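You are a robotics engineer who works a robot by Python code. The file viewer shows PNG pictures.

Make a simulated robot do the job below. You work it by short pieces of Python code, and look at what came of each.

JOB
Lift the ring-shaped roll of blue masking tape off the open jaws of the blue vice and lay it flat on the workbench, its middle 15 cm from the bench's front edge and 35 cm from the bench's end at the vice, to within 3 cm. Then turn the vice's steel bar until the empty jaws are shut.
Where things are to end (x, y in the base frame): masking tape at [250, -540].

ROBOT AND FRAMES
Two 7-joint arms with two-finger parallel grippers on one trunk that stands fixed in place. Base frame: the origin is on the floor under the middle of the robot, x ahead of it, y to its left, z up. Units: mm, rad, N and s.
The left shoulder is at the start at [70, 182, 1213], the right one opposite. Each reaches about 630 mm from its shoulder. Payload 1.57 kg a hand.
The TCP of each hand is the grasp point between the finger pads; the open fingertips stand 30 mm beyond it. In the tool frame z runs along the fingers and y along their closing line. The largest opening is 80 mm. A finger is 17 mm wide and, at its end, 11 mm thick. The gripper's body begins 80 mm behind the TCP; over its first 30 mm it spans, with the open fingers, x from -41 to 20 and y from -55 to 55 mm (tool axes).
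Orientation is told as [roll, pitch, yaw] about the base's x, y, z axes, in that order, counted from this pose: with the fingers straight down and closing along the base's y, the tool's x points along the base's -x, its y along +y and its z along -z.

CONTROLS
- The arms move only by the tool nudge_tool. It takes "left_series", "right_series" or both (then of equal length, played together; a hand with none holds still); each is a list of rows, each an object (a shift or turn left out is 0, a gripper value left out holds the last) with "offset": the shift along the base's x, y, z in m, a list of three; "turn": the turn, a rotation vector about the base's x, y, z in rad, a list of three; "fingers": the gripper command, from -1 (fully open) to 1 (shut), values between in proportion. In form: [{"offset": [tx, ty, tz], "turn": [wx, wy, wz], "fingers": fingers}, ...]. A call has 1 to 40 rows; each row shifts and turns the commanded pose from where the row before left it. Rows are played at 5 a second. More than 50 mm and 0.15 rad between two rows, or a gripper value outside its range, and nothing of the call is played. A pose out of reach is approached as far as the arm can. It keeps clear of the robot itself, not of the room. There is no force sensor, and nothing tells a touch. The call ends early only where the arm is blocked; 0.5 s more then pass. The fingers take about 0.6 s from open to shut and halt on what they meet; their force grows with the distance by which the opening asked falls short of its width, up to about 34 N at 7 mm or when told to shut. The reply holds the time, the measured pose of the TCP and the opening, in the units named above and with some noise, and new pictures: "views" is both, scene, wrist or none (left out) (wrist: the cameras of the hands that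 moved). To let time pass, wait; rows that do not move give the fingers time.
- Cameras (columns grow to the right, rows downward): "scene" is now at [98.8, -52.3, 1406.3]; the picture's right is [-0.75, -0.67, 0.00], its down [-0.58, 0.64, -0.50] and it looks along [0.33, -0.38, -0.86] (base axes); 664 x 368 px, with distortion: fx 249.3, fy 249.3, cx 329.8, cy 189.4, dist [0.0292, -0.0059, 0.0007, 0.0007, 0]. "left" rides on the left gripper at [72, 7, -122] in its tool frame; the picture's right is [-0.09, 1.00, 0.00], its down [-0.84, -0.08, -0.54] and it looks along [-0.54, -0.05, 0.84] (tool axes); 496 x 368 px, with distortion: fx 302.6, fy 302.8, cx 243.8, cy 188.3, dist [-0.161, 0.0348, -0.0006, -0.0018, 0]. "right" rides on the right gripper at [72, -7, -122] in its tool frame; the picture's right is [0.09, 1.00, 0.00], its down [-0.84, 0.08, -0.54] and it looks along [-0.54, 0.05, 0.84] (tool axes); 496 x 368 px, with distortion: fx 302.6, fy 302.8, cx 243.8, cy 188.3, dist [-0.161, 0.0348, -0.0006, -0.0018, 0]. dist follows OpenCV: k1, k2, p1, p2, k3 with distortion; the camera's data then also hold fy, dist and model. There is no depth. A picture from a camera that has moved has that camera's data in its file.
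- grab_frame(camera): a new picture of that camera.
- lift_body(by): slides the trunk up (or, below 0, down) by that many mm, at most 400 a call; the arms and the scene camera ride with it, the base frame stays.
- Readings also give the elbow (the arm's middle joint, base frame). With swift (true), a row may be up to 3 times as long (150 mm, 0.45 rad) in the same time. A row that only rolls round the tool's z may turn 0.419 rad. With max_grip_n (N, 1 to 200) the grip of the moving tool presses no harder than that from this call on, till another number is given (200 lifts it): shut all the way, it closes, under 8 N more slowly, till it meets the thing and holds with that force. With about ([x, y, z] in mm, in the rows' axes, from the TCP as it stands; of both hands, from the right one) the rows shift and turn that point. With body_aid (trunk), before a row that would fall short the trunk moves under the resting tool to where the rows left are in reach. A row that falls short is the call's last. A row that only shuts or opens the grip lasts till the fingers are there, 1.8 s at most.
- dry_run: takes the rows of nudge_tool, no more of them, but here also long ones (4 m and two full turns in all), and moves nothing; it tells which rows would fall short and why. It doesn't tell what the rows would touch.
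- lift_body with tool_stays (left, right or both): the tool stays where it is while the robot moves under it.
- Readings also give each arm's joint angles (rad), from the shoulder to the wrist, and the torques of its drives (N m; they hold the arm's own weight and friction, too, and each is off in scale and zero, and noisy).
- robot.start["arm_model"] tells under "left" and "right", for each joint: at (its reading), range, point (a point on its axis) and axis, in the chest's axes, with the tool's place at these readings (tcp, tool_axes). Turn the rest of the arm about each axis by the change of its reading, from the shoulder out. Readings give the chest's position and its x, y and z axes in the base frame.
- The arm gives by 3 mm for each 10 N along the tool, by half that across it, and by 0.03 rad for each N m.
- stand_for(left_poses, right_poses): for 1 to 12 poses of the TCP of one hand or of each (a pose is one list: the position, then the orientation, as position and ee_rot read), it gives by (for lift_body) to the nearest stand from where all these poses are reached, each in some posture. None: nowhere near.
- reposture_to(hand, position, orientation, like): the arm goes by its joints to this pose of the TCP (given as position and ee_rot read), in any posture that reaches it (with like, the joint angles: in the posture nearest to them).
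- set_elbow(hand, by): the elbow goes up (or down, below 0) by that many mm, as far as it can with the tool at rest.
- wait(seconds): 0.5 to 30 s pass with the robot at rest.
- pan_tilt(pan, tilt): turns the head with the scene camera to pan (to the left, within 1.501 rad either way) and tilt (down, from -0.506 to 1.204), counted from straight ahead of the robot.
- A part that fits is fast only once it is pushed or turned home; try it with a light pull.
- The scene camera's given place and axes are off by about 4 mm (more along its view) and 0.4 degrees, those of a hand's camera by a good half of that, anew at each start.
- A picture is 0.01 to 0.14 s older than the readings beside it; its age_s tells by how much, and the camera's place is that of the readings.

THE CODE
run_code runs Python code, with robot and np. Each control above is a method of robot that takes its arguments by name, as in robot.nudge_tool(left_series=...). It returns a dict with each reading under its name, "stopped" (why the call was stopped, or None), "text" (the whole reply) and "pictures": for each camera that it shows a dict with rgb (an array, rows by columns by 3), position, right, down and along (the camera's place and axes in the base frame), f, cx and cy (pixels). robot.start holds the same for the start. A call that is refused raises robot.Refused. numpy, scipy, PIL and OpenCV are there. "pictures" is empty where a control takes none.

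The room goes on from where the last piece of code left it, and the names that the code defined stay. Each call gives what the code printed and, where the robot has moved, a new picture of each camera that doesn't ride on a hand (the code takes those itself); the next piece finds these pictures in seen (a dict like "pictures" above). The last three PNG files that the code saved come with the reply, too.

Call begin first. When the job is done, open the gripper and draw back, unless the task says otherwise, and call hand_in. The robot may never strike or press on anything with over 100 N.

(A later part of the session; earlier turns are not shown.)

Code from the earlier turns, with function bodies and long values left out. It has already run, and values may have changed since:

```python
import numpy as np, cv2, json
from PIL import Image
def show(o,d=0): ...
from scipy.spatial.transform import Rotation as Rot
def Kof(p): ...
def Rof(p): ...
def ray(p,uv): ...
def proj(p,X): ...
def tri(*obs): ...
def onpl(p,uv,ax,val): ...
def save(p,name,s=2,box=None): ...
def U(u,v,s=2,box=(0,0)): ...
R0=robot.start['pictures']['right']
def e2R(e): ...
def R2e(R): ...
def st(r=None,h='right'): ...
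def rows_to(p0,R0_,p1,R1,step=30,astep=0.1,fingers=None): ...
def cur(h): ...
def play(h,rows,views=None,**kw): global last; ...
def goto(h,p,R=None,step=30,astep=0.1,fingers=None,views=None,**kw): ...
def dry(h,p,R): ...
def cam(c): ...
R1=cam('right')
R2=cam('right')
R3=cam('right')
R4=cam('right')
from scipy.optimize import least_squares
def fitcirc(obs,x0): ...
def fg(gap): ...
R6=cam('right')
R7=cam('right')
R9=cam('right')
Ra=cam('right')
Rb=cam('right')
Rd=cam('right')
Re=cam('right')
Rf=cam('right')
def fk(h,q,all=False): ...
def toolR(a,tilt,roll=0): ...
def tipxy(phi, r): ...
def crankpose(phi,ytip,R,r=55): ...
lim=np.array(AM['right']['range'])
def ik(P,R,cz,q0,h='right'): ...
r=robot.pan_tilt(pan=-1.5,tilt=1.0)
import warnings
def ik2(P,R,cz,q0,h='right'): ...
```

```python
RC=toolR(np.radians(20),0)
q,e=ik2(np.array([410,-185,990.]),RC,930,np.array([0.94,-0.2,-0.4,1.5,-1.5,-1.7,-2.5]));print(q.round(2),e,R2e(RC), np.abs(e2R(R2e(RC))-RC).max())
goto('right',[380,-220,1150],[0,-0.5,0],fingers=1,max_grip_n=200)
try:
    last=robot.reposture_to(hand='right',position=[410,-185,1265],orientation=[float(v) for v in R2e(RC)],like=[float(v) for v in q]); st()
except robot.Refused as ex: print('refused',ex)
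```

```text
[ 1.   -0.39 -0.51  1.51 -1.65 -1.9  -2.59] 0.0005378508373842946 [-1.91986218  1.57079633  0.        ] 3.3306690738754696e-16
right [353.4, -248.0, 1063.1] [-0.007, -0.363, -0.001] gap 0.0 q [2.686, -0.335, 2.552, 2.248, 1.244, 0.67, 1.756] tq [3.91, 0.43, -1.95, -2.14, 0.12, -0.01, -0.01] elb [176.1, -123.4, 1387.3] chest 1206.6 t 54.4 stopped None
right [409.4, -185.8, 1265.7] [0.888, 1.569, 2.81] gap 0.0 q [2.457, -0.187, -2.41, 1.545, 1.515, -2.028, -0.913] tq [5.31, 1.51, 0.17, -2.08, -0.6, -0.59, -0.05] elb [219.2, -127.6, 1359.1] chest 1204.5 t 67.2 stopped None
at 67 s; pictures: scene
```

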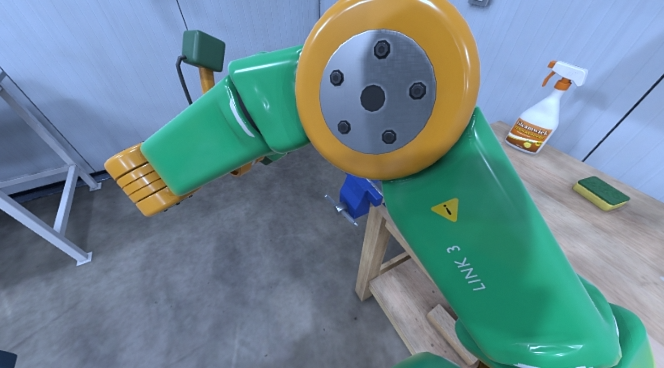

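```python
Pq=np.array([470,-270,1250.])
q,e=ik2(Pq,RC,1205,np.array([0.94,-0.2,-0.4,1.5,-1.5,-1.7,-2.5]));print(q.round(2),e)
try:
    last=robot.reposture_to(hand='right',position=[float(v) for v in Pq],orientation=[float(v) for v in R2e(RC)],like=[float(v) for v in q]); st()
    print(last['text'][:200])
except robot.Refused as ex: print('refused',ex)
Rg=cam('right'); save(Rg,'a.png',2)
```

```text
[ 1.03 -0.14 -0.35  1.42 -1.38 -1.72 -2.42] 0.00027158221587115735
right [469.8, -271.3, 1249.6] [1.472, 1.569, -2.887] gap 0.0 q [2.253, 0.119, -2.454, 1.447, 1.101, -1.934, -1.042] tq [5.84, 0.56, 0.9, -2.19, -0.73, -0.42, -0.05] elb [252.2, -194.2, 1331.5] chest 1204.8 t 69.0 stopped None
time_s: 69.0
left_position: [319.9, 252.7, 1144.2]
left_ee_rot: [-0.001, 0.001, 0.004]
left_finger_gap: 80.1
left_joint angles: [2.189, 1.091, -1.66, 1.798, -1.175, 1.946, -2.367]
left_joint torques:
at 69 s; pictures: scene, a.png
```

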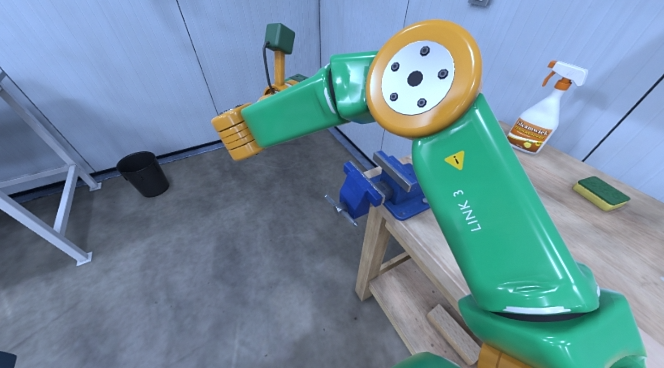

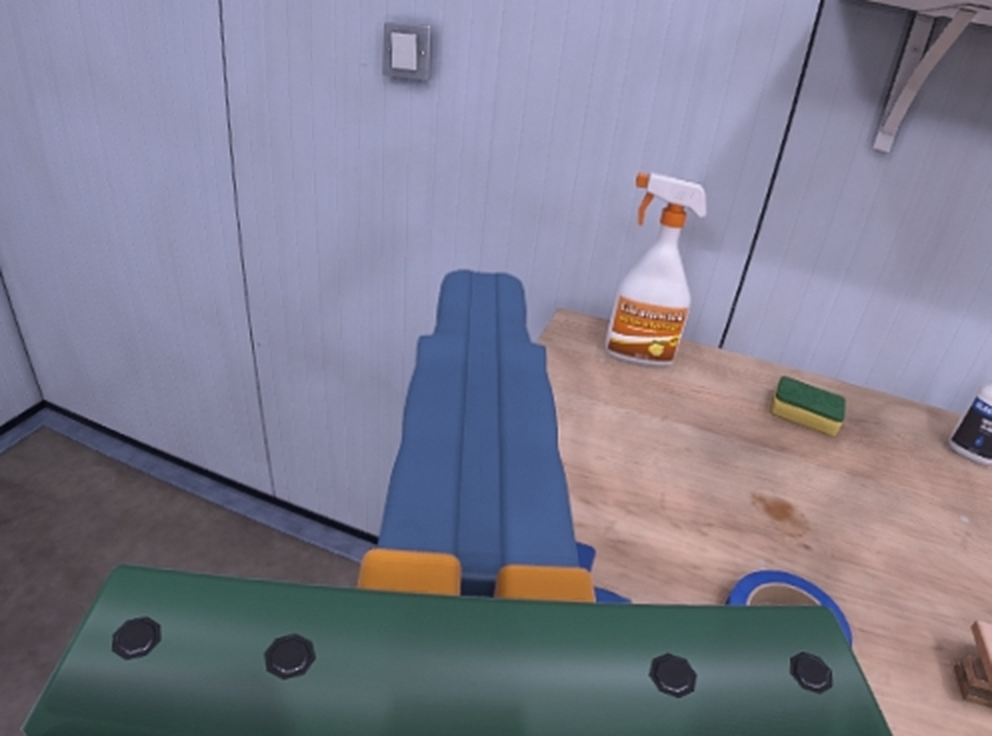

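```python
Rm=toolR(np.radians(70),0); Pm=np.array([600,-150,1240.])
dry('right',Pm,Rm)
qn=np.array(last['right_joint angles'])
qa,e=ik2(Pm,Rm,1205,qn);print(qa.round(2),e)
qb,e=ik2(Pm,Rm,1205,np.array([1.0,0,-0.4,1.4,-1.3,-0.8,-2.4]));print(qb.round(2),e)
for s in np.linspace(0,1,6):
    P,R,pts,_=fk('right',qa+(qb-qa)*s,True);print((P+[5,-4,1205]).round(),(pts[3]+[5,-4,1205]).round())
```

```text
every row is in reach
[ 1.99  0.29 -2.07  1.41  0.4  -1.31 -1.29] 1.2177113748685145e-06
[ 1.12  0.09 -0.65  1.41 -0.5  -1.26 -2.28] 0.0006650100475896472
[ 600. -150. 1240.] [ 272. -227. 1284.]
[ 597.  -82. 1241.] [ 283. -217. 1254.]
[ 591.  -47. 1253.] [ 289. -208. 1223.]
[ 590.  -48. 1266.] [ 290. -200. 1191.]
[ 595.  -85. 1265.] [ 286. -195. 1159.]
[ 600. -150. 1240.] [ 277. -190. 1127.]
at 69 s; pictures: scene
```

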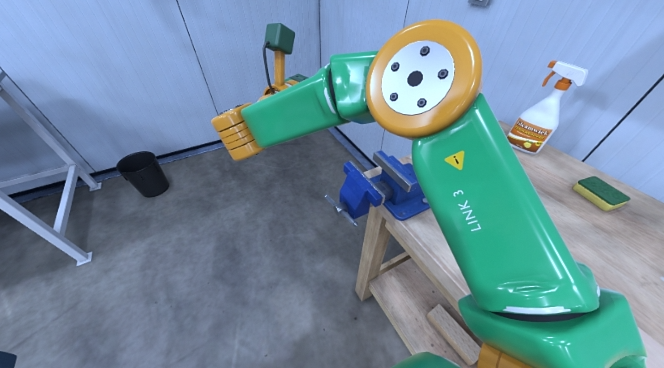

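```python
goto('right',Pm,Rm)
try:
    last=robot.reposture_to(hand='right',position=[float(v) for v in Pm],orientation=[float(v) for v in R2e(Rm)],like=[1.0,0.0,-0.4,1.41,-0.7,-1.15,-2.45]); st()
except robot.Refused as ex: print('refused',ex)
if last['right_elbow'][2]>1150:
    last=robot.set_elbow(hand='right',by=float(1100-last['right_elbow'][2])); st()
```

```text
right [601.7, -148.8, 1239.0] [0.689, 1.567, -2.81] gap 0.0 q [2.079, 0.234, -2.21, 1.405, 0.497, -1.274, -1.199] tq [6.66, 0.7, 1.77, -1.71, -0.83, -0.29, 0.03] elb [261.9, -216.9, 1297.7] chest 1204.9 t 71.2 stopped None
right [598.2, -149.3, 1239.2] [-1.897, 1.569, 0.899] gap 0.0 q [1.847, 0.365, -1.822, 1.431, 0.251, -1.365, -1.454] tq [7.59, 0.55, 3.1, -0.51, -0.78, -0.18, -0.07] elb [273.3, -240.1, 1258.4] chest 1204.4 t 73.0 stopped None
right [599.6, -149.7, 1240.3] [2.383, 1.569, -1.108] gap 0.0 q [1.011, -0.079, -0.386, 1.433, -0.667, -1.143, -2.48] tq [7.35, -0.54, 0.07, 2.82, -0.55, 0.73, 0.0] elb [263.4, -159.5, 1111.6] chest 1207.4 t 74.9 stopped None
at 75 s; pictures: scene
```

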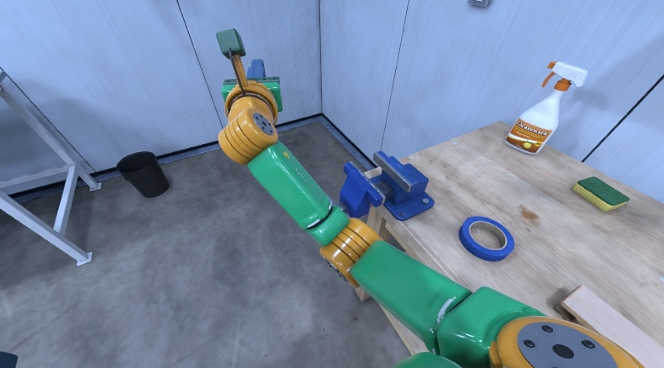

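```python
DZ=np.array([0,0,275.])
goto('right',crankpose(0,-270,RC)+DZ,RC)
def arc(ph0,ph1,y0,y1,r=55,dphi=np.pi/12):
    n=int(np.ceil(abs(ph1-ph0)/dphi-1e-6));P=[crankpose(ph0+(ph1-ph0)*i/n,y0+(y1-y0)*i/n,RC,r) for i in range(n+1)]
    return [{'offset':[float(v) for v in (P[i+1]-P[i])/1000]} for i in range(n)]
print(robot.dry_run(right_series=arc(0,2*np.pi,-270,-270))['text'])
for k in range(4):
    play('right',arc(k*np.pi/2,(k+1)*np.pi/2,-270,-270)); st()
    print('   err',(cur('right')[0]-crankpose((k+1)*np.pi/2,-270,RC)-DZ).round(1),Rot.from_matrix(cur('right')[1]@RC.T).as_rotvec().round(3))
```

```text
right [458.5, -242.4, 1257.9] [-0.062, 1.565, 1.855] gap 0.0 q [1.065, -0.162, -0.445, 1.436, -1.384, -1.826, -2.456] tq [6.3, -0.72, 0.04, 2.39, -0.58, 0.63, 0.0] elb [267.3, -139.5, 1119.9] chest 1207.7 t 77.2 stopped None
every row is in reach
right [402.7, -241.5, 1203.1] [3.03, 1.571, -1.328] gap 0.0 q [0.693, -0.175, -0.494, 1.833, -1.576, -1.799, -2.532] tq [5.73, -1.52, -0.11, 1.61, -0.45, 0.65, -0.04] elb [221.3, -132.0, 1055.4] chest 1206.6 t 78.8 stopped None
   err [-0.5  0.3  0.1] [0.    0.    0.005]
right [458.6, -240.7, 1148.4] [1.095, 1.572, 3.013] gap 0.0 q [0.721, -0.175, -0.435, 1.426, -1.487, -1.735, -2.149] tq [5.48, -0.66, -0.66, 2.68, -0.66, 0.53, 0.01] elb [224.2, -134.1, 1059.0] chest 1205.4 t 80.4 stopped None
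   err [0.4 1.1 0.4] [-0.    -0.001 -0.002]
right [513.3, -241.3, 1202.2] [0.545, 1.568, 2.47] gap 0.0 q [1.094, -0.23, -0.333, 0.977, -1.401, -1.667, -2.066] tq [6.67, -0.37, -0.79, 3.2, -0.79, 0.37, -0.03] elb [265.4, -127.0, 1129.2] chest 1205.4 t 82.8 stopped None
   err [ 0.1  0.5 -0.8] [0.002 0.002 0.005]
right [457.7, -243.9, 1258.2] [0.688, 1.57, 2.612] gap 0.0 q [1.037, -0.215, -0.377, 1.45, -1.454, -1.758, -2.477] tq [6.74, -1.17, -0.32, 1.93, -0.6, 0.61, 0.04] elb [262.9, -128.3, 1115.1] chest 1205.4 t 84.5 stopped None
   err [-0.5 -2.1  0.2] [0.    0.001 0.004]
at 84 s; pictures: scene
```

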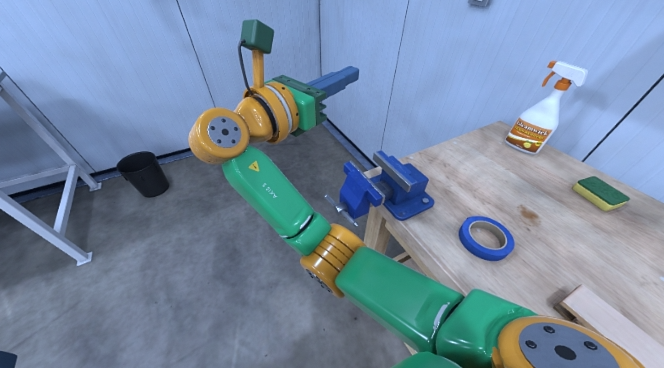

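```python
ph=np.radians(30)
goto('right',crankpose(ph,-212,RC)+DZ,RC,step=20)
if abs(cur('right')[0][1]-crankpose(ph,-212,RC)[1])<8:
    last=robot.lift_body(by=-160); st(); st(h='left')
    last=robot.pan_tilt(pan=-0.55,tilt=0.6)
    save(cam('right'),'a.png',2)
```

```text
right [431.9, -182.0, 1250.0] [1.994, 1.569, -2.371] gap 0.0 q [1.011, -0.365, -0.501, 1.398, -1.585, -1.895, -2.459] tq [6.43, -0.99, 0.03, 1.72, -0.49, 0.65, 0.01] elb [249.1, -95.0, 1116.0] chest 1206.1 t 85.8 stopped None
right [430.8, -181.7, 1090.5] [2.106, 1.569, -2.258] gap 0.0 q [1.009, -0.363, -0.504, 1.4, -1.583, -1.899, -2.459] tq [5.33, -0.84, -0.51, 1.92, -0.51, 0.68, 0.04] elb [247.6, -93.4, 958.9] chest 1048.2 t 88.3 stopped None
left [321.1, 252.6, 984.9] [-0.001, 0.001, 0.004] gap 80.1 q [2.201, 1.089, -1.682, 1.799, -1.173, 1.934, -2.37] tq [4.34, -2.61, 2.77, -1.28, -0.02, -0.01, 0.06] elb [170.2, 363.9, 1117.1] chest 1048.2 t 88.3 stopped None
at 89 s; pictures: scene, a.png
```

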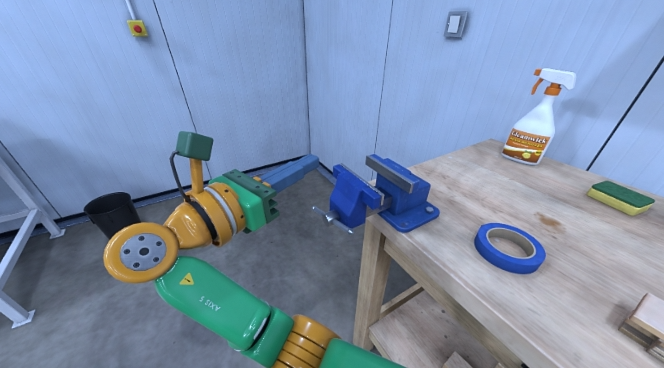

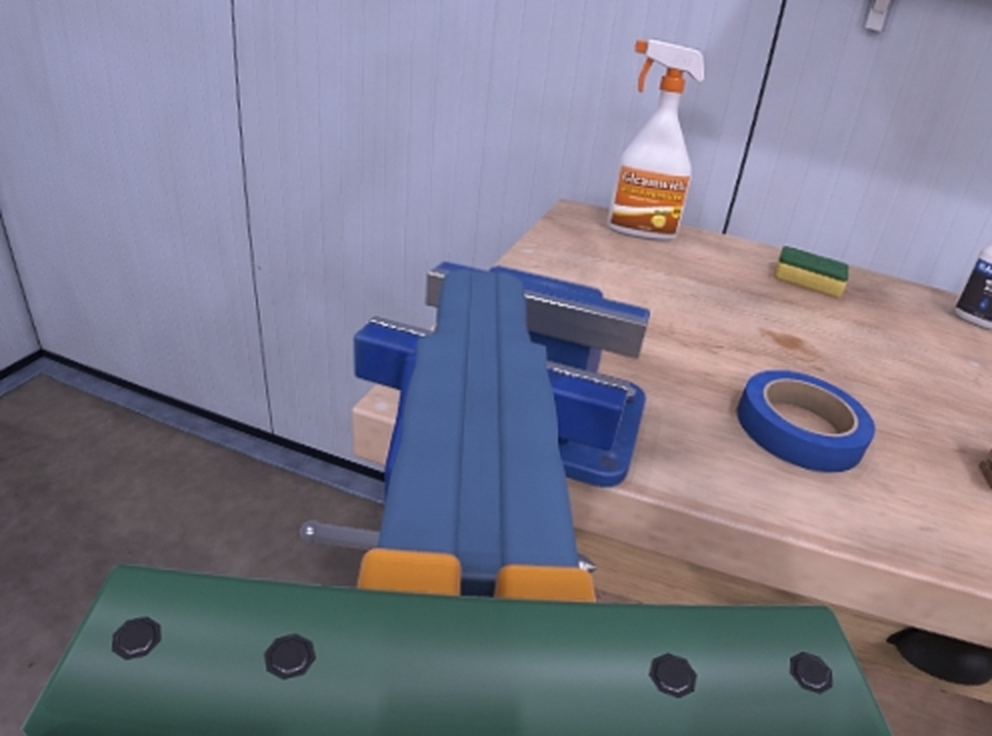

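```python
last=robot.lift_body(by=-116); st()
last=robot.pan_tilt(pan=-0.55,tilt=0.45)
Rh=cam('right'); save(Rh,'a.png',2)
Sh=cam('scene'); save(Sh,'b.png',4,(220,90,470,290))
print(proj(Rh,[[397.7,-257.7,949.5],[539.3,-258,907.1],[468.5,-245.5,928]])*2+.5)
```

```text
right [431.0, -183.3, 974.4] [1.822, 1.568, -2.545] gap 0.0 q [1.014, -0.361, -0.504, 1.398, -1.58, -1.901, -2.461] tq [5.53, -0.85, -0.46, 1.76, -0.48, 0.68, 0.03] elb [251.8, -94.9, 839.4] chest 931.4 t 91.4 stopped None
[[650.71258991 340.83673902]
 [306.96277856 345.53697167]
 [445.11131923 358.22792654]]
at 92 s; pictures: scene, a.png, b.png
```

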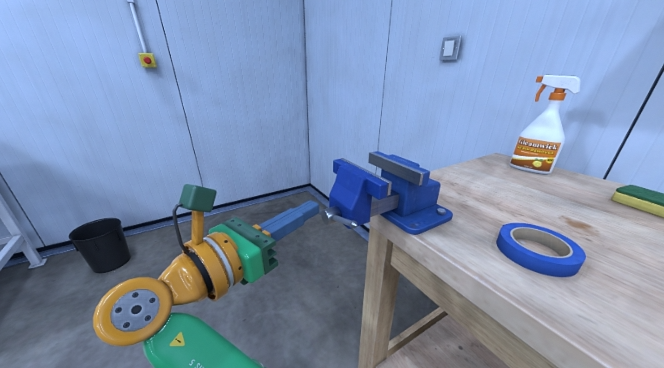

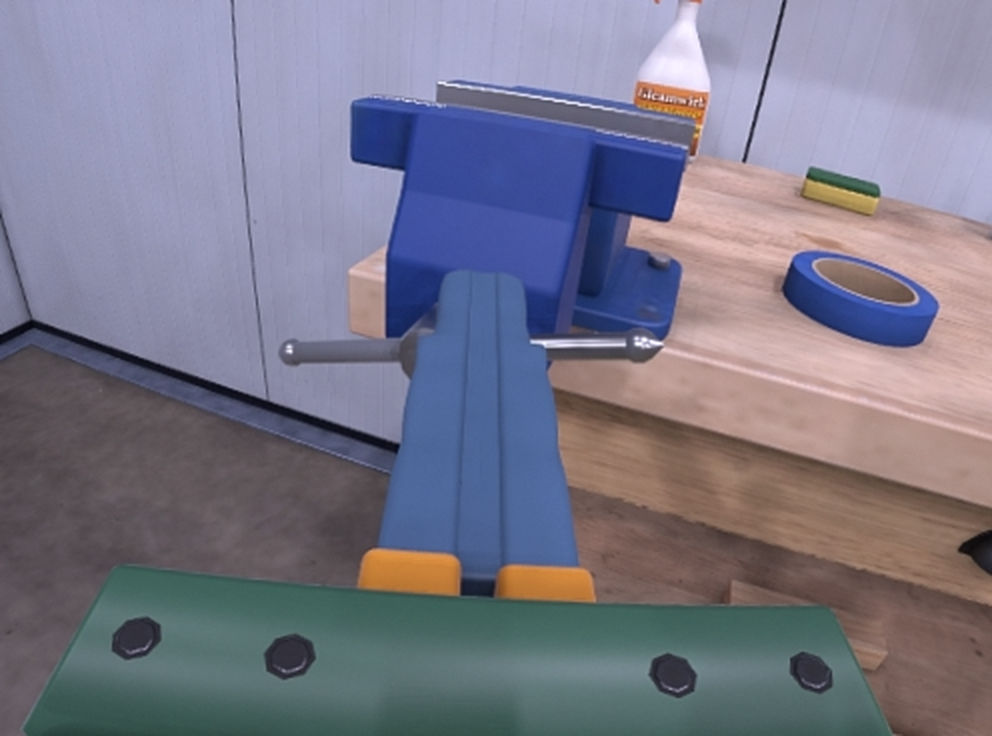

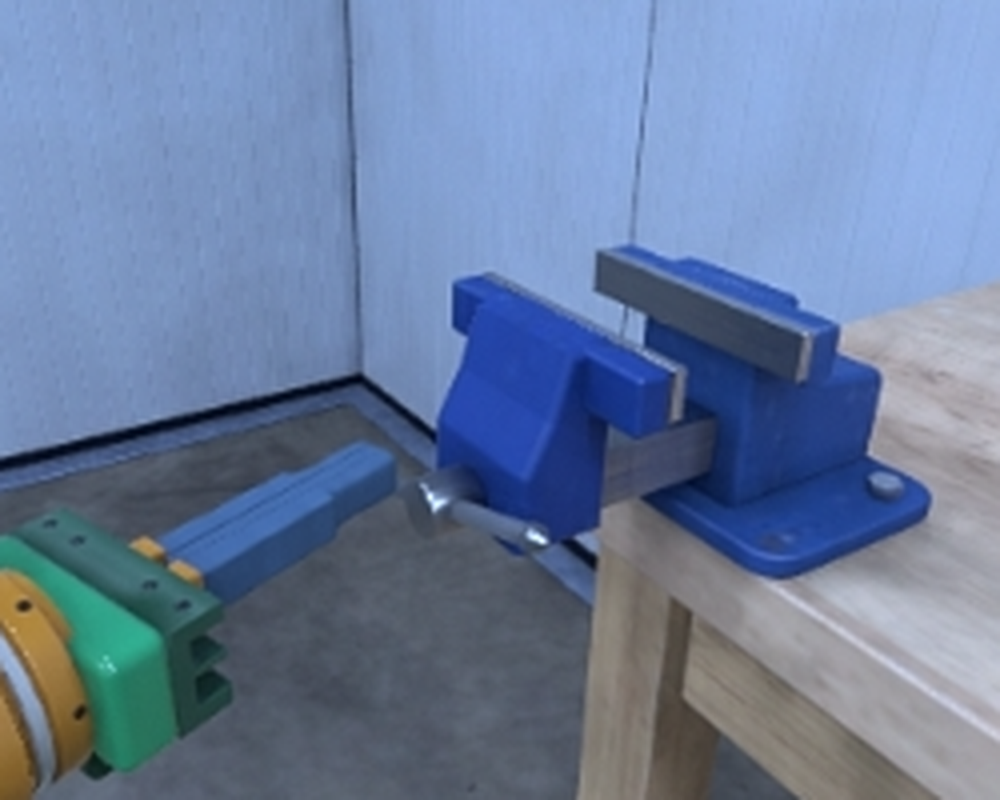

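```python
tracks={
'near':[(Rf,U(736,478,3)),(R3,U(608,195)),(R4,U(1042,275,3)),(R0,U(604,291)),(R2,U(788,263)),(R6,U(511,415)),(Rh,U(642,345))],
'far':[(Rf,U(708,658,3)),(R3,U(560,383)),(R4,U(935,563,3)),(R0,U(568,409)),(Rh,U(291,351))],
'bolt':[(R0,U(307,246)),(R1,U(499,398)),(R2,U(398,204)),(R3,U(193,149)),(R4,U(397,203,3)),(Re,U(160,201)),(Rh,U(660,261))],
'spot':[(R0,U(226,71)),(R1,U(430,230)),(Rb,U(287,177)),(Rd,U(293,167)),(Re,U(403,85))],
'knot':[(Ra,U(853,373)),(Rb,U(931,477)),(Rd,U(938,472)),(Re,U(887,344))],
'fj':[(Rf,U(103,612,3)),(R7,U(590,195)),(R9,U(578,166)),(R6,U(562,158)),(Rh,U(695,126))],
}
def corr(p,d):
    q=dict(p);R=Rof(p);q['position']=np.array(p['position'])+R.T@d[:3];R2_=Rot.from_rotvec(d[3:6]).as_matrix()@R
    q['right'],q['down'],q['along']=R2_;return q
names=list(tracks);X0=np.concatenate([tri(*tracks[n])[0] for n in names])
# nominal camera in tool frame
ct={'position':np.array([72,-7,-122.]),**{k:R0[k] for k in('f','fy','cx','cy','dist')}}
Rt=e2R(robot.start['right_ee_rot']);ct['position']=Rt.T@(R0['position']-np.array(robot.start['right_position']))
ct['position']=np.array([72,-7,-122.])
for k in('right','down','along'): ct[k]=Rt.T@R0[k]
def res(x):
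    d=x[:6];o=list(d[:3]/2.5)+list(d[3:]/0.0045)
    for i,n in enumerate(names):
        for p,uv in tracks[n]: o+=list((proj(corr(p,d),x[6+3*i:9+3*i])[0]-uv)/1.3)
    c_=corr(ct,d)
    for uv in [U(484,272),U(479,560)]:
        oo,dd=ray(c_,uv);X=oo+dd*(8.5-oo[0])/dd[0];o.append(X[1]/0.4)
    return o
s=least_squares(res,np.r_[np.zeros(6),X0]);DC=s.x[:6];print(DC.round(4),np.sqrt(np.mean(s.fun**2)))
for i,n in enumerate(names): print(n,s.x[6+3*i:9+3*i].round(1))
print('hub',((s.x[6:9]+s.x[9:12])/2).round(1))
c_=corr(ct,DC)
for uv in [U(484,272),U(425,336),U(540,346),U(440,300),U(526,300),U(381,545),U(577,560)]:
    oo,dd=ray(c_,uv);print((oo+dd*(8.5-oo[0])/dd[0]).round(1))
```

```text
[ 2.2057e+00  3.6510e-01  2.0457e+00  2.0000e-04 -4.0000e-04  2.0000e-04] 0.49534529416023
near [ 398.3 -256.   948. ]
far [ 541.9 -255.1  904.4]
bolt [ 403.8 -489.   898. ]
spot [ 274.8 -552.3  877.4]
knot [ -50.9 -431.7  880.1]
fj [ 399.  -398.1 1003.5]
hub [ 470.1 -255.5  926.2]
[ 8.5  0.  27.8]
[  8.5 -12.2  -9.1]
[ 8.5 12.1 -9.4]
[  8.5 -10.3   8.8]
[ 8.5 10.3 12.8]
[  8.5 -13.1 -66.3]
[  8.5  13.1 -66.8]
at 92 s; pictures: none, as the robot has not moved
```

```python
HX,HZ=470.0,926.2; RR=57; YB0=-255.5
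def force(r=None):
    r=r or last;q=np.array(r['right_joint angles']);P,R,pts,axs=fk('right',q,True);tip=P+20*R[:,2]
    J=np.array([np.cross(axs[i],tip-pts[i]) for i in range(7)])/1000
    return J,np.array(r['right_joint torques'])
def scrop(name,p=None):
    p=p or cam('scene'); save(p,name,6,(305,135,445,250)); return p
ph=np.radians(30); yt=YB0-11
goto('right',crankpose(ph,-240,RC,RR),RC,step=10)
goto('right',crankpose(ph,yt,RC,RR),RC,step=8)
Si=scrop('a.png')
for k in range(4):
    play('right',arc(ph,ph+np.radians(15),yt,yt,RR,np.radians(5))); ph+=np.radians(15); st()
    print('   ',round(np.degrees(ph)),'err',(cur('right')[0]-crankpose(ph,yt,RC,RR)).round(1),Rot.from_matrix(cur('right')[1]@RC.T).as_rotvec().round(3))
scrop('b.png'); save(cam('right'),'c.png',2)
```

```text
right [429.2, -211.0, 975.5] [2.003, 1.57, -2.362] gap 0.0 q [0.976, -0.284, -0.473, 1.525, -1.552, -1.852, -2.524] tq [6.24, -1.58, -0.1, 1.77, -0.43, 0.76, 0.02] elb [251.8, -108.3, 830.3] chest 931.4 t 94.1 stopped None
right [432.5, -238.6, 975.4] [1.68, 1.571, -2.688] gap 0.0 q [0.951, -0.215, -0.424, 1.609, -1.508, -1.798, -2.559] tq [6.31, -1.27, -0.33, 1.61, -0.5, 0.7, 0.0] elb [256.1, -126.7, 823.7] chest 931.4 t 95.2 stopped None
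right [421.3, -237.4, 966.8] [-1.17, 1.57, 0.755] gap 0.0 q [0.887, -0.206, -0.452, 1.696, -1.527, -1.808, -2.581] tq [6.19, -0.84, 0.04, 1.6, -0.51, 0.68, 0.04] elb [247.9, -129.4, 809.1] chest 931.4 t 96.0 stopped None
    45 err [1.9 0.9 0.3] [ 0.001 -0.001  0.005]
right [411.9, -238.3, 954.1] [-1.332, 1.568, 0.592] gap 0.0 q [0.824, -0.194, -0.476, 1.761, -1.548, -1.819, -2.585] tq [5.44, -0.85, -0.17, 2.05, -0.6, 0.4, -0.02] elb [238.7, -131.8, 800.3] chest 931.4 t 96.9 stopped None
    60 err [ 1.5  0.  -0.6] [ 0.002 -0.002  0.004]
right [405.0, -238.1, 940.7] [-1.698, 1.568, 0.225] gap 0.0 q [0.761, -0.18, -0.497, 1.803, -1.562, -1.826, -2.564] tq [5.36, -1.26, 0.47, 1.82, -0.43, 0.41, 0.03] elb [231.9, -130.2, 792.5] chest 931.4 t 97.8 stopped None
    75 err [ 0.3  0.2 -0.3] [ 0.001 -0.003  0.003]
right [404.2, -237.8, 926.3] [-1.874, 1.568, 0.049] gap 0.0 q [0.707, -0.168, -0.513, 1.812, -1.567, -1.827, -2.52] tq [5.06, -1.65, -0.18, 1.64, -0.41, 0.3, -0.07] elb [222.9, -134.0, 780.5] chest 931.4 t 98.8 stopped None
    90 err [1.5 0.5 0.1] [ 0.    -0.003  0.003]
at 99 s; pictures: scene, a.png, b.png, c.png
```

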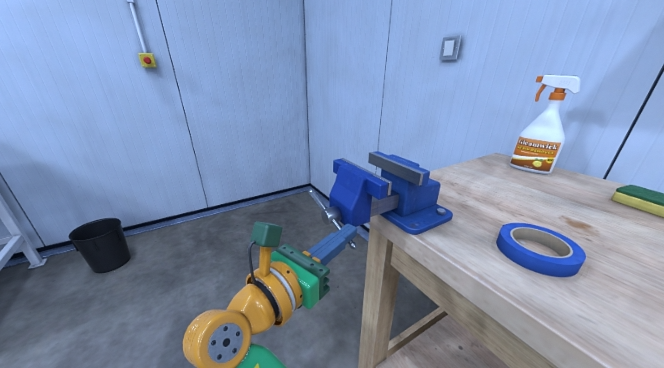

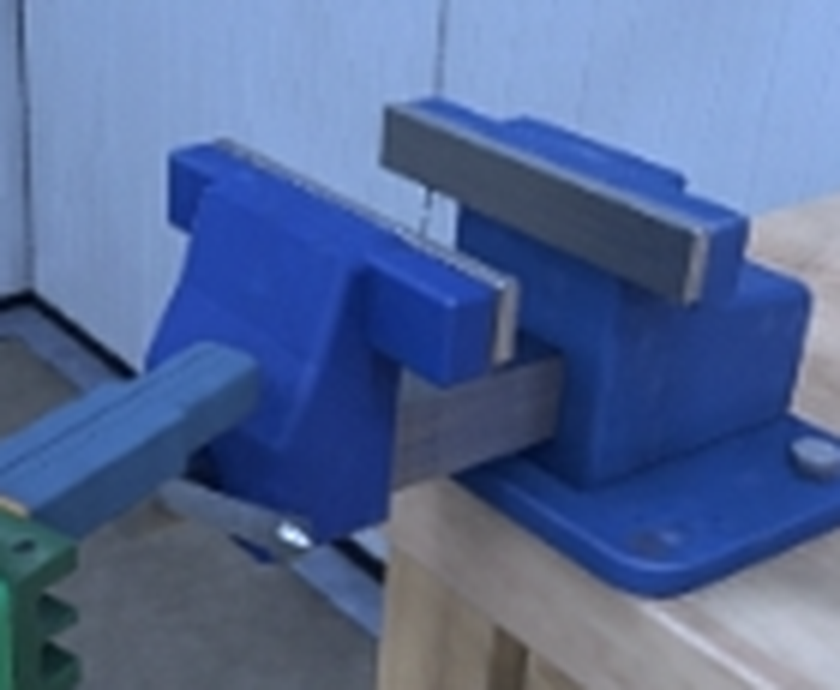

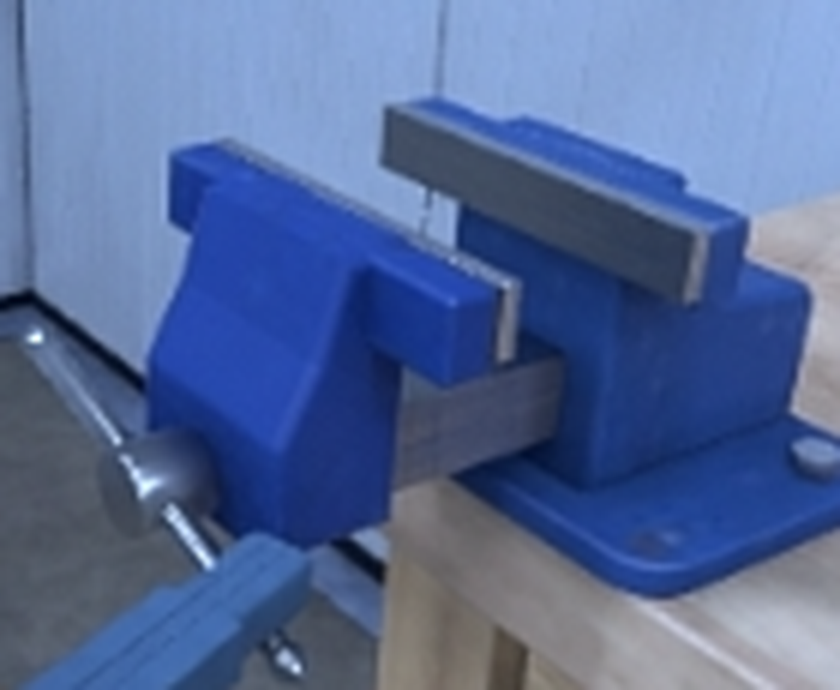

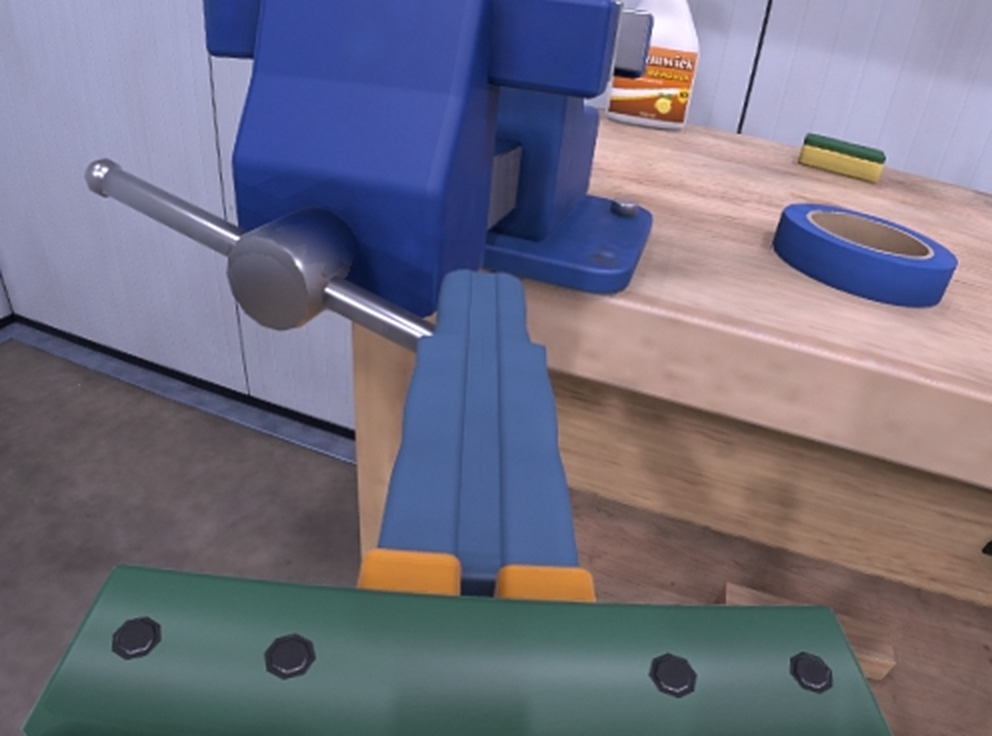

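```python
from scipy.ndimage import map_coordinates
def rect(p,x=399,y0=-290,y1=-430,z0=1015,z1=965,s=0.25):
    ys=np.arange(y0,y1,-s);zs=np.arange(z0,z1,-s);Y,Z=np.meshgrid(ys,zs)
    uv=proj(p,np.c_[np.full(Y.size,x),Y.ravel(),Z.ravel()]).reshape(*Y.shape,2).astype(np.float32)
    return cv2.remap(p['rgb'],uv[...,0],uv[...,1],cv2.INTER_CUBIC),ys,zs
def gauge(p=None):
    p=p or cam('scene');im,ys,zs=rect(p)
    m=(zs<ZG+5)&(zs>ZG-5);pr=im[m].astype(float).mean(0)[:,0]
    lo=np.median(pr[:]);mx=pr.max()
    base=np.percentile(pr,20);th=base+0.45*(mx-base)
    idx=np.where((pr>th)&(ys<-305)&(ys>-420))[0]
    return ys[idx[0]],ys[idx[-1]],im
ZG=992
ims=[]
for p in (Sh,Si,None):
    a,b,im=gauge(p);print(a,b,a-b);ims.append(im)
PITCH=6.0
PH0=np.radians(57)
def ytip(ph): return YB0-11-PITCH*max(0,ph-PH0)/(2*np.pi)
def crank(dph,dphi=np.radians(12),verbose=True):
    global ph,yt
    y1=ytip(ph+dph);rows=arc(ph,ph+dph,yt,y1,RR,dphi)
    e=crankpose(ph,yt,RC,RR)-cur('right')[0]
    play('right',rows); ph+=dph; yt=y1
    err=cur('right')[0]-crankpose(ph,yt,RC,RR)
    if verbose: print(round(np.degrees(ph)),'err',err.round(1),Rot.from_matrix(cur('right')[1]@RC.T).as_rotvec().round(3),'tq',last['right_joint torques'],'t',last['time_s'])
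    return err
for k in range(3):
    err=crank(np.pi/2); a,b,im=gauge(); print('  gauge',a,b,a-b); ims.append(im)
    save(cam('right'),f'{"abc"[k]}.png',1)
    if np.linalg.norm(err)>5 or last['stopped']: break
Image.fromarray(np.vstack(ims)).save('g.png')
Image.fromarray(np.hstack([np.array(Image.open(f'{c}.png')) for c in 'abc'])).save('h.png')
```

```text
-323.5 -406.0 82.5
-323.75 -406.0 82.25
-324.75 -406.5 81.75
180 err [ 0.5 -1.2 -1.3] [ 0.001 -0.     0.002] tq [5.62, -0.65, -0.55, 2.9, -0.49, 0.81, -0.02] t 100.8
  gauge -325.75 -405.25 79.5
270 err [ 1.9  0.3 -0.9] [ 0.004 -0.001  0.002] tq [7.19, -0.45, -1.29, 2.88, -0.96, 0.74, 0.02] t 102.8
  gauge -327.75 -406.0 78.25
360 err [ 1.2 -0.1  0.9] [ 0.001 -0.004  0.005] tq [6.05, -0.11, 0.3, 2.08, -0.45, 0.13, 0.03] t 104.9
  gauge -330.0 -406.75 76.75
at 105 s; pictures: scene, c.png, g.png, h.png
```

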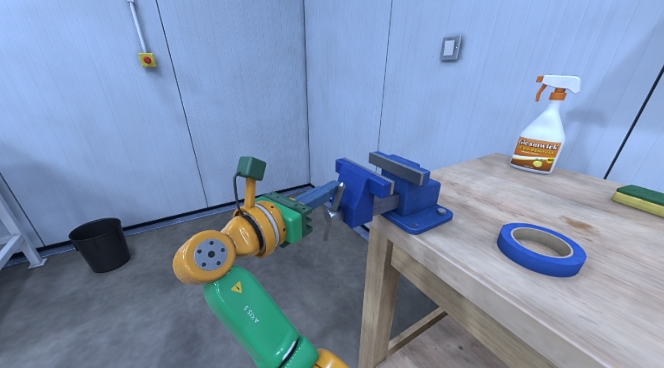

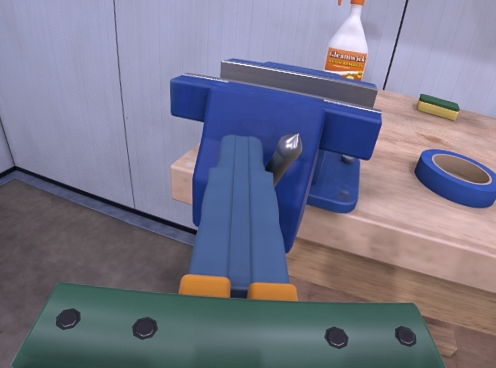

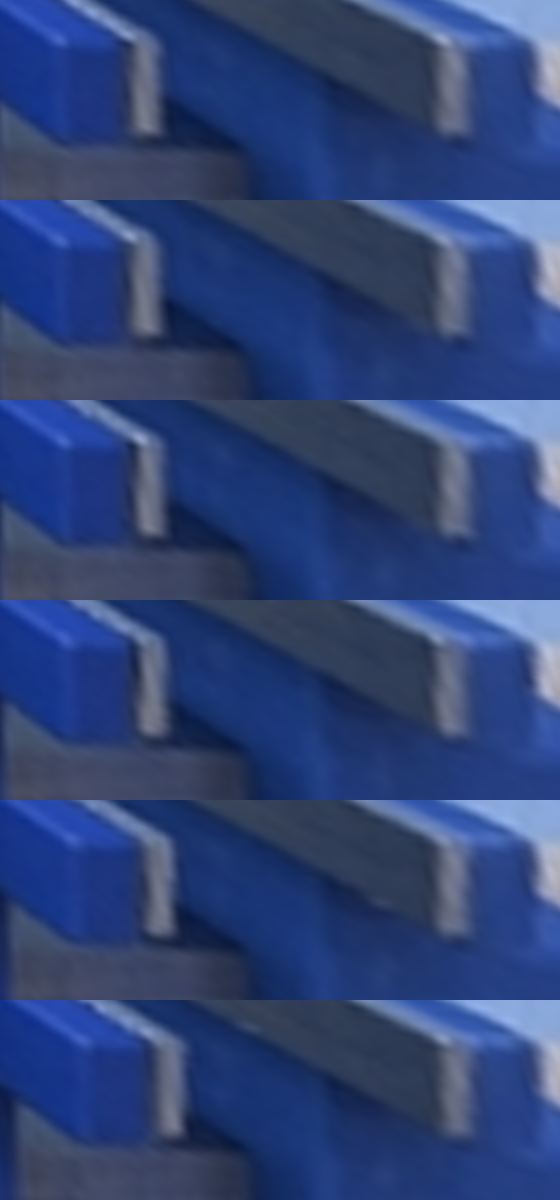

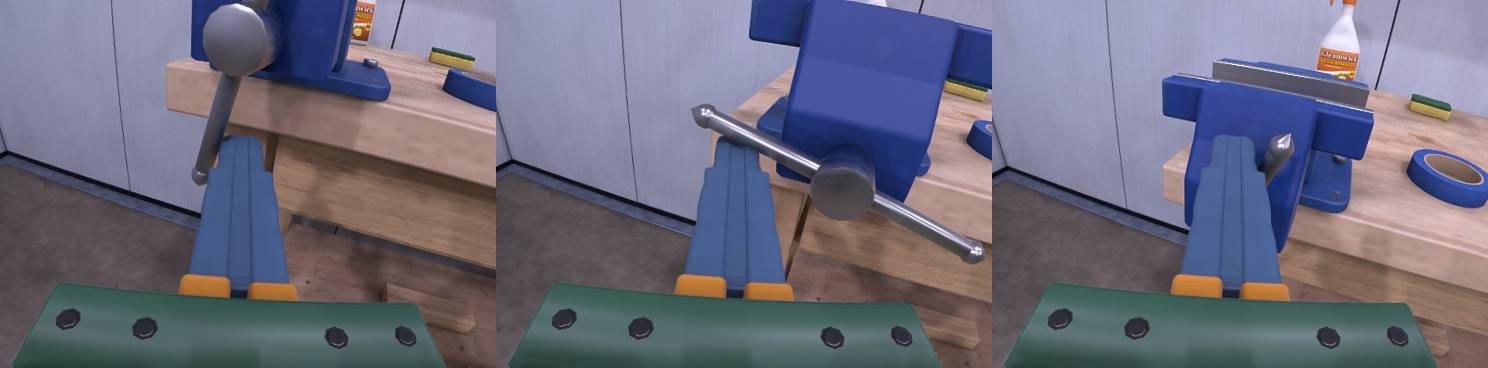

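```python
PITCH=7.0
G0=82.4; LOG=[]
def turns(n):
    ims=[]
    for k in range(2*n):
        err=crank(np.pi); a,b,im=gauge(); trav=G0-(a-b); LOG.append((ph,a,b))
        exp=YB0-11-yt
        print('   travel',round(trav,1),'by mov edge',round(-323.6-a,1),'assumed',round(exp,1))
        if k%2: ims.append(cam('right')['rgb'])
        if np.linalg.norm(err)>5 or last['stopped'] or abs(trav-exp)>3.5: print('HALT');break
    if ims: Image.fromarray(np.hstack(ims)).save('h.png')
turns(2)
```

```text
540 err [ 1.5 -0.1 -0.4] [ 0.001 -0.001 -0.003] tq [5.45, -1.28, -0.98, 2.46, -0.33, 0.75, -0.05] t 108.2
   travel 9.2 by mov edge 8.1 assumed 9.4
720 err [1.3 0.8 0.7] [ 0.002 -0.003  0.008] tq [6.72, -0.22, 0.12, 2.56, -0.84, 0.53, -0.01] t 111.6
   travel 11.2 by mov edge 12.9 assumed 12.9
900 err [-0.  -0.4 -1.4] [ 0.002 -0.002 -0.001] tq [5.28, -0.83, -0.85, 2.51, -0.26, 0.77, -0.06] t 115.1
   travel 15.2 by mov edge 14.1 assumed 16.4
1080 err [-0.2  0.1  0.1] [ 0.002 -0.004  0.005] tq [6.68, -0.23, 0.23, 2.53, -0.91, 0.49, -0.01] t 118.4
   travel 16.9 by mov edge 18.9 assumed 19.9
at 118 s; pictures: scene, h.png
```

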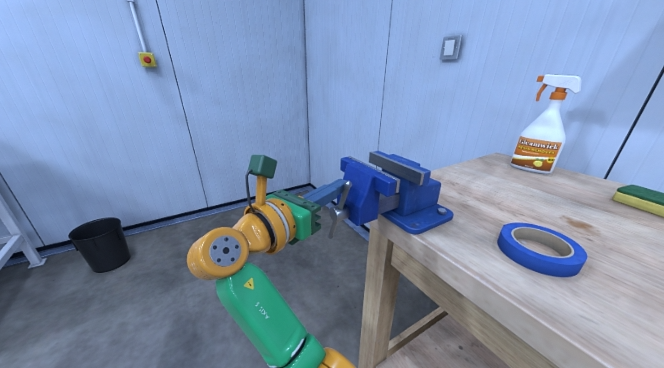

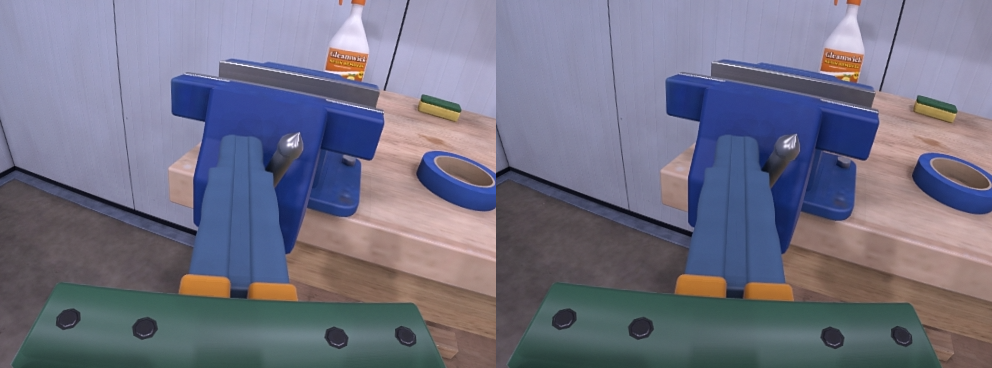

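```python
PITCH=6.0
turns(4)
scrop('a.png')
```

```text
1260 err [ 0.4  1.5 -1.3] [ 0.001 -0.001 -0.006] tq [5.38, -0.94, -1.03, 2.59, -0.25, 0.83, -0.04] t 121.8
   travel 20.9 by mov edge 19.9 assumed 20.1
1440 err [2.  1.  1.4] [-0.  0.  0.] tq [5.21, 0.0, 0.04, 1.72, -0.38, 0.2, 0.02] t 125.5
   travel 23.9 by mov edge 23.6 assumed 23.1
1620 err [ 2.   1.4 -1.7] [ 0.003 -0.002 -0.005] tq [5.52, -0.79, -0.99, 2.46, -0.35, 0.78, -0.03] t 128.9
   travel 27.2 by mov edge 26.1 assumed 26.1
1800 err [1.3 2.  1.2] [ 0.002 -0.002  0.005] tq [6.98, -0.31, 0.07, 2.27, -0.85, 0.6, -0.02] t 132.2
   travel 29.2 by mov edge 31.1 assumed 29.1
1980 err [-0.1  0.5 -1.2] [ 0.001 -0.001 -0.001] tq [5.42, -0.3, -0.67, 2.58, -0.42, 0.72, -0.04] t 135.7
   travel 32.9 by mov edge 32.6 assumed 32.1
2160 err [0.3 1.7 0. ] [ 0.002 -0.002  0.001] tq [6.9, 0.32, -0.14, 2.48, -0.83, 0.6, 0.01] t 139.1
   travel 35.9 by mov edge 37.1 assumed 35.1
2340 err [ 0.1 -0.1 -2.1] [ 0.002 -0.001 -0.003] tq [5.49, -0.41, -0.99, 2.93, -0.44, 0.83, -0.07] t 142.7
   travel 38.9 by mov edge 38.4 assumed 38.1
2520 err [ 2.9 -0.1 -1.1] [ 0.002 -0.001 -0.001] tq [6.54, -0.88, -0.22, 2.03, -0.45, 0.77, 0.02] t 146.9
   travel 42.2 by mov edge 41.9 assumed 41.1
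at 147 s; pictures: scene, h.png, a.png
```

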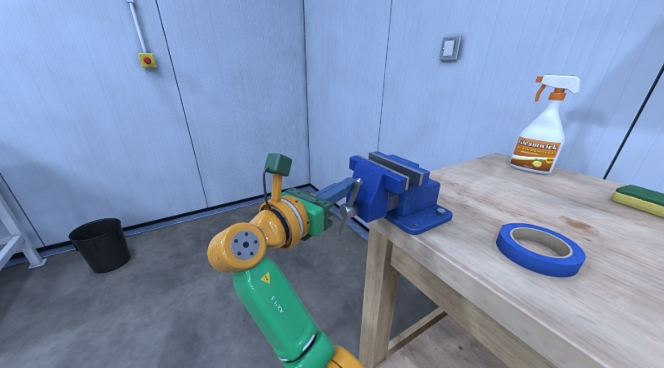

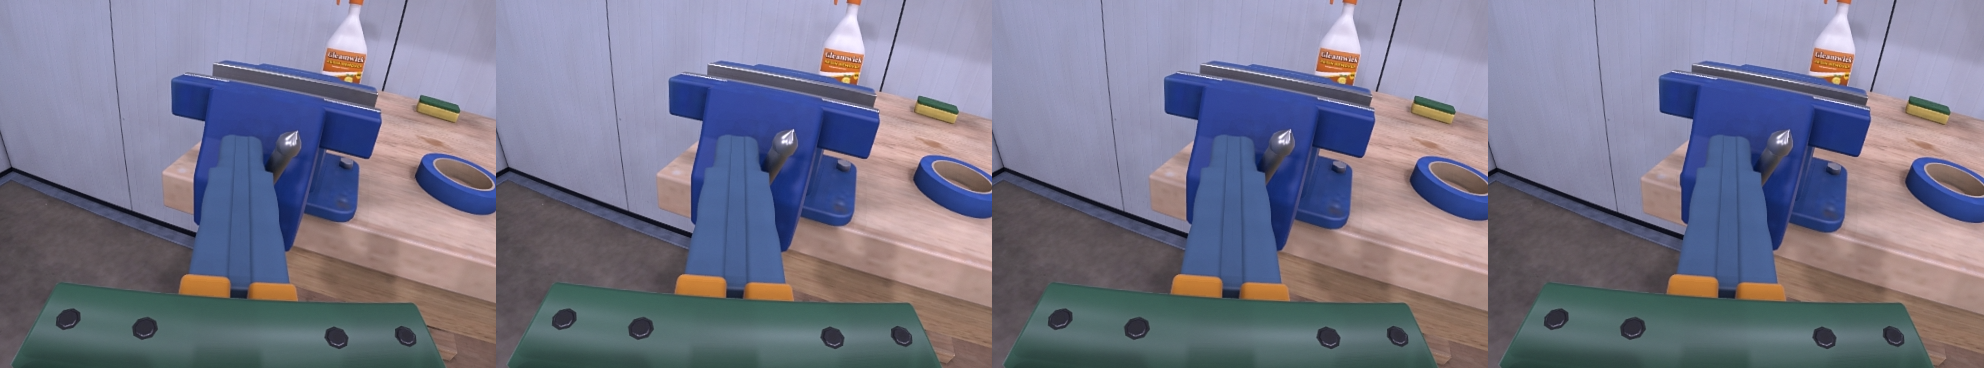

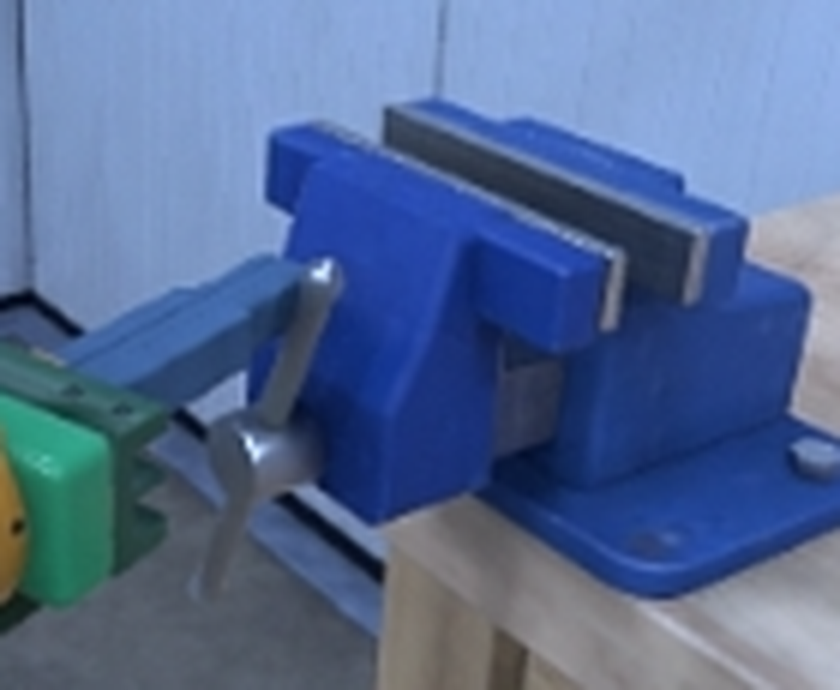

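```python
turns(3)
p=scrop('a.png'); a,b,im=gauge(p); Image.fromarray(im).resize((1120,400)).save('g.png'); print(a,b); st()
```

```text
2700 err [ 1.9  1.  -1.7] [ 0.003 -0.001  0.   ] tq [6.91, -0.18, -0.15, 2.43, -0.68, 1.0, -0.04] t 150.5
   travel 45.4 by mov edge 45.1 assumed 44.1
2880 err [ 0.3  0.6 -0.2] [ 0.002 -0.003  0.003] tq [6.7, -0.33, -0.3, 1.92, -0.62, 0.46, 0.03] t 154.0
   travel 47.9 by mov edge 48.6 assumed 47.1
3060 err [ 0.2 -0.5 -1. ] [ 0.002 -0.002  0.   ] tq [5.93, -1.2, -0.88, 2.42, -0.25, 0.85, -0.06] t 157.4
   travel 50.9 by mov edge 50.4 assumed 50.1
3240 err [ 1.   1.5 -0.5] [ 0.003 -0.005  0.002] tq [6.71, 0.02, -0.16, 2.29, -0.7, 0.57, -0.01] t 160.9
   travel 54.4 by mov edge 55.4 assumed 53.1
3420 err [ 0.9  1.4 -1.7] [ 0.003 -0.004 -0.007] tq [5.33, -0.61, -0.99, 2.35, -0.23, 0.83, -0.06] t 164.3
   travel 57.9 by mov edge 56.6 assumed 56.1
3600 err [-0.1  1.8 -0.3] [ 0.002 -0.003  0.008] tq [6.55, 0.59, 0.03, 2.05, -0.78, 0.46, 0.02] t 167.8
   travel 60.2 by mov edge 60.4 assumed 59.1
-384.0 -406.25
right [459.6, -295.6, 982.9] [-1.249, 1.567, 0.679] gap 0.0 q [0.991, -0.094, -0.267, 1.569, -1.368, -1.642, -2.529] tq [6.55, 0.59, 0.03, 2.05, -0.78, 0.46, 0.02] elb [263.4, -157.4, 831.9] chest 931.5 t 167.8 stopped None
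at 168 s; pictures: scene, h.png, a.png, g.png
```

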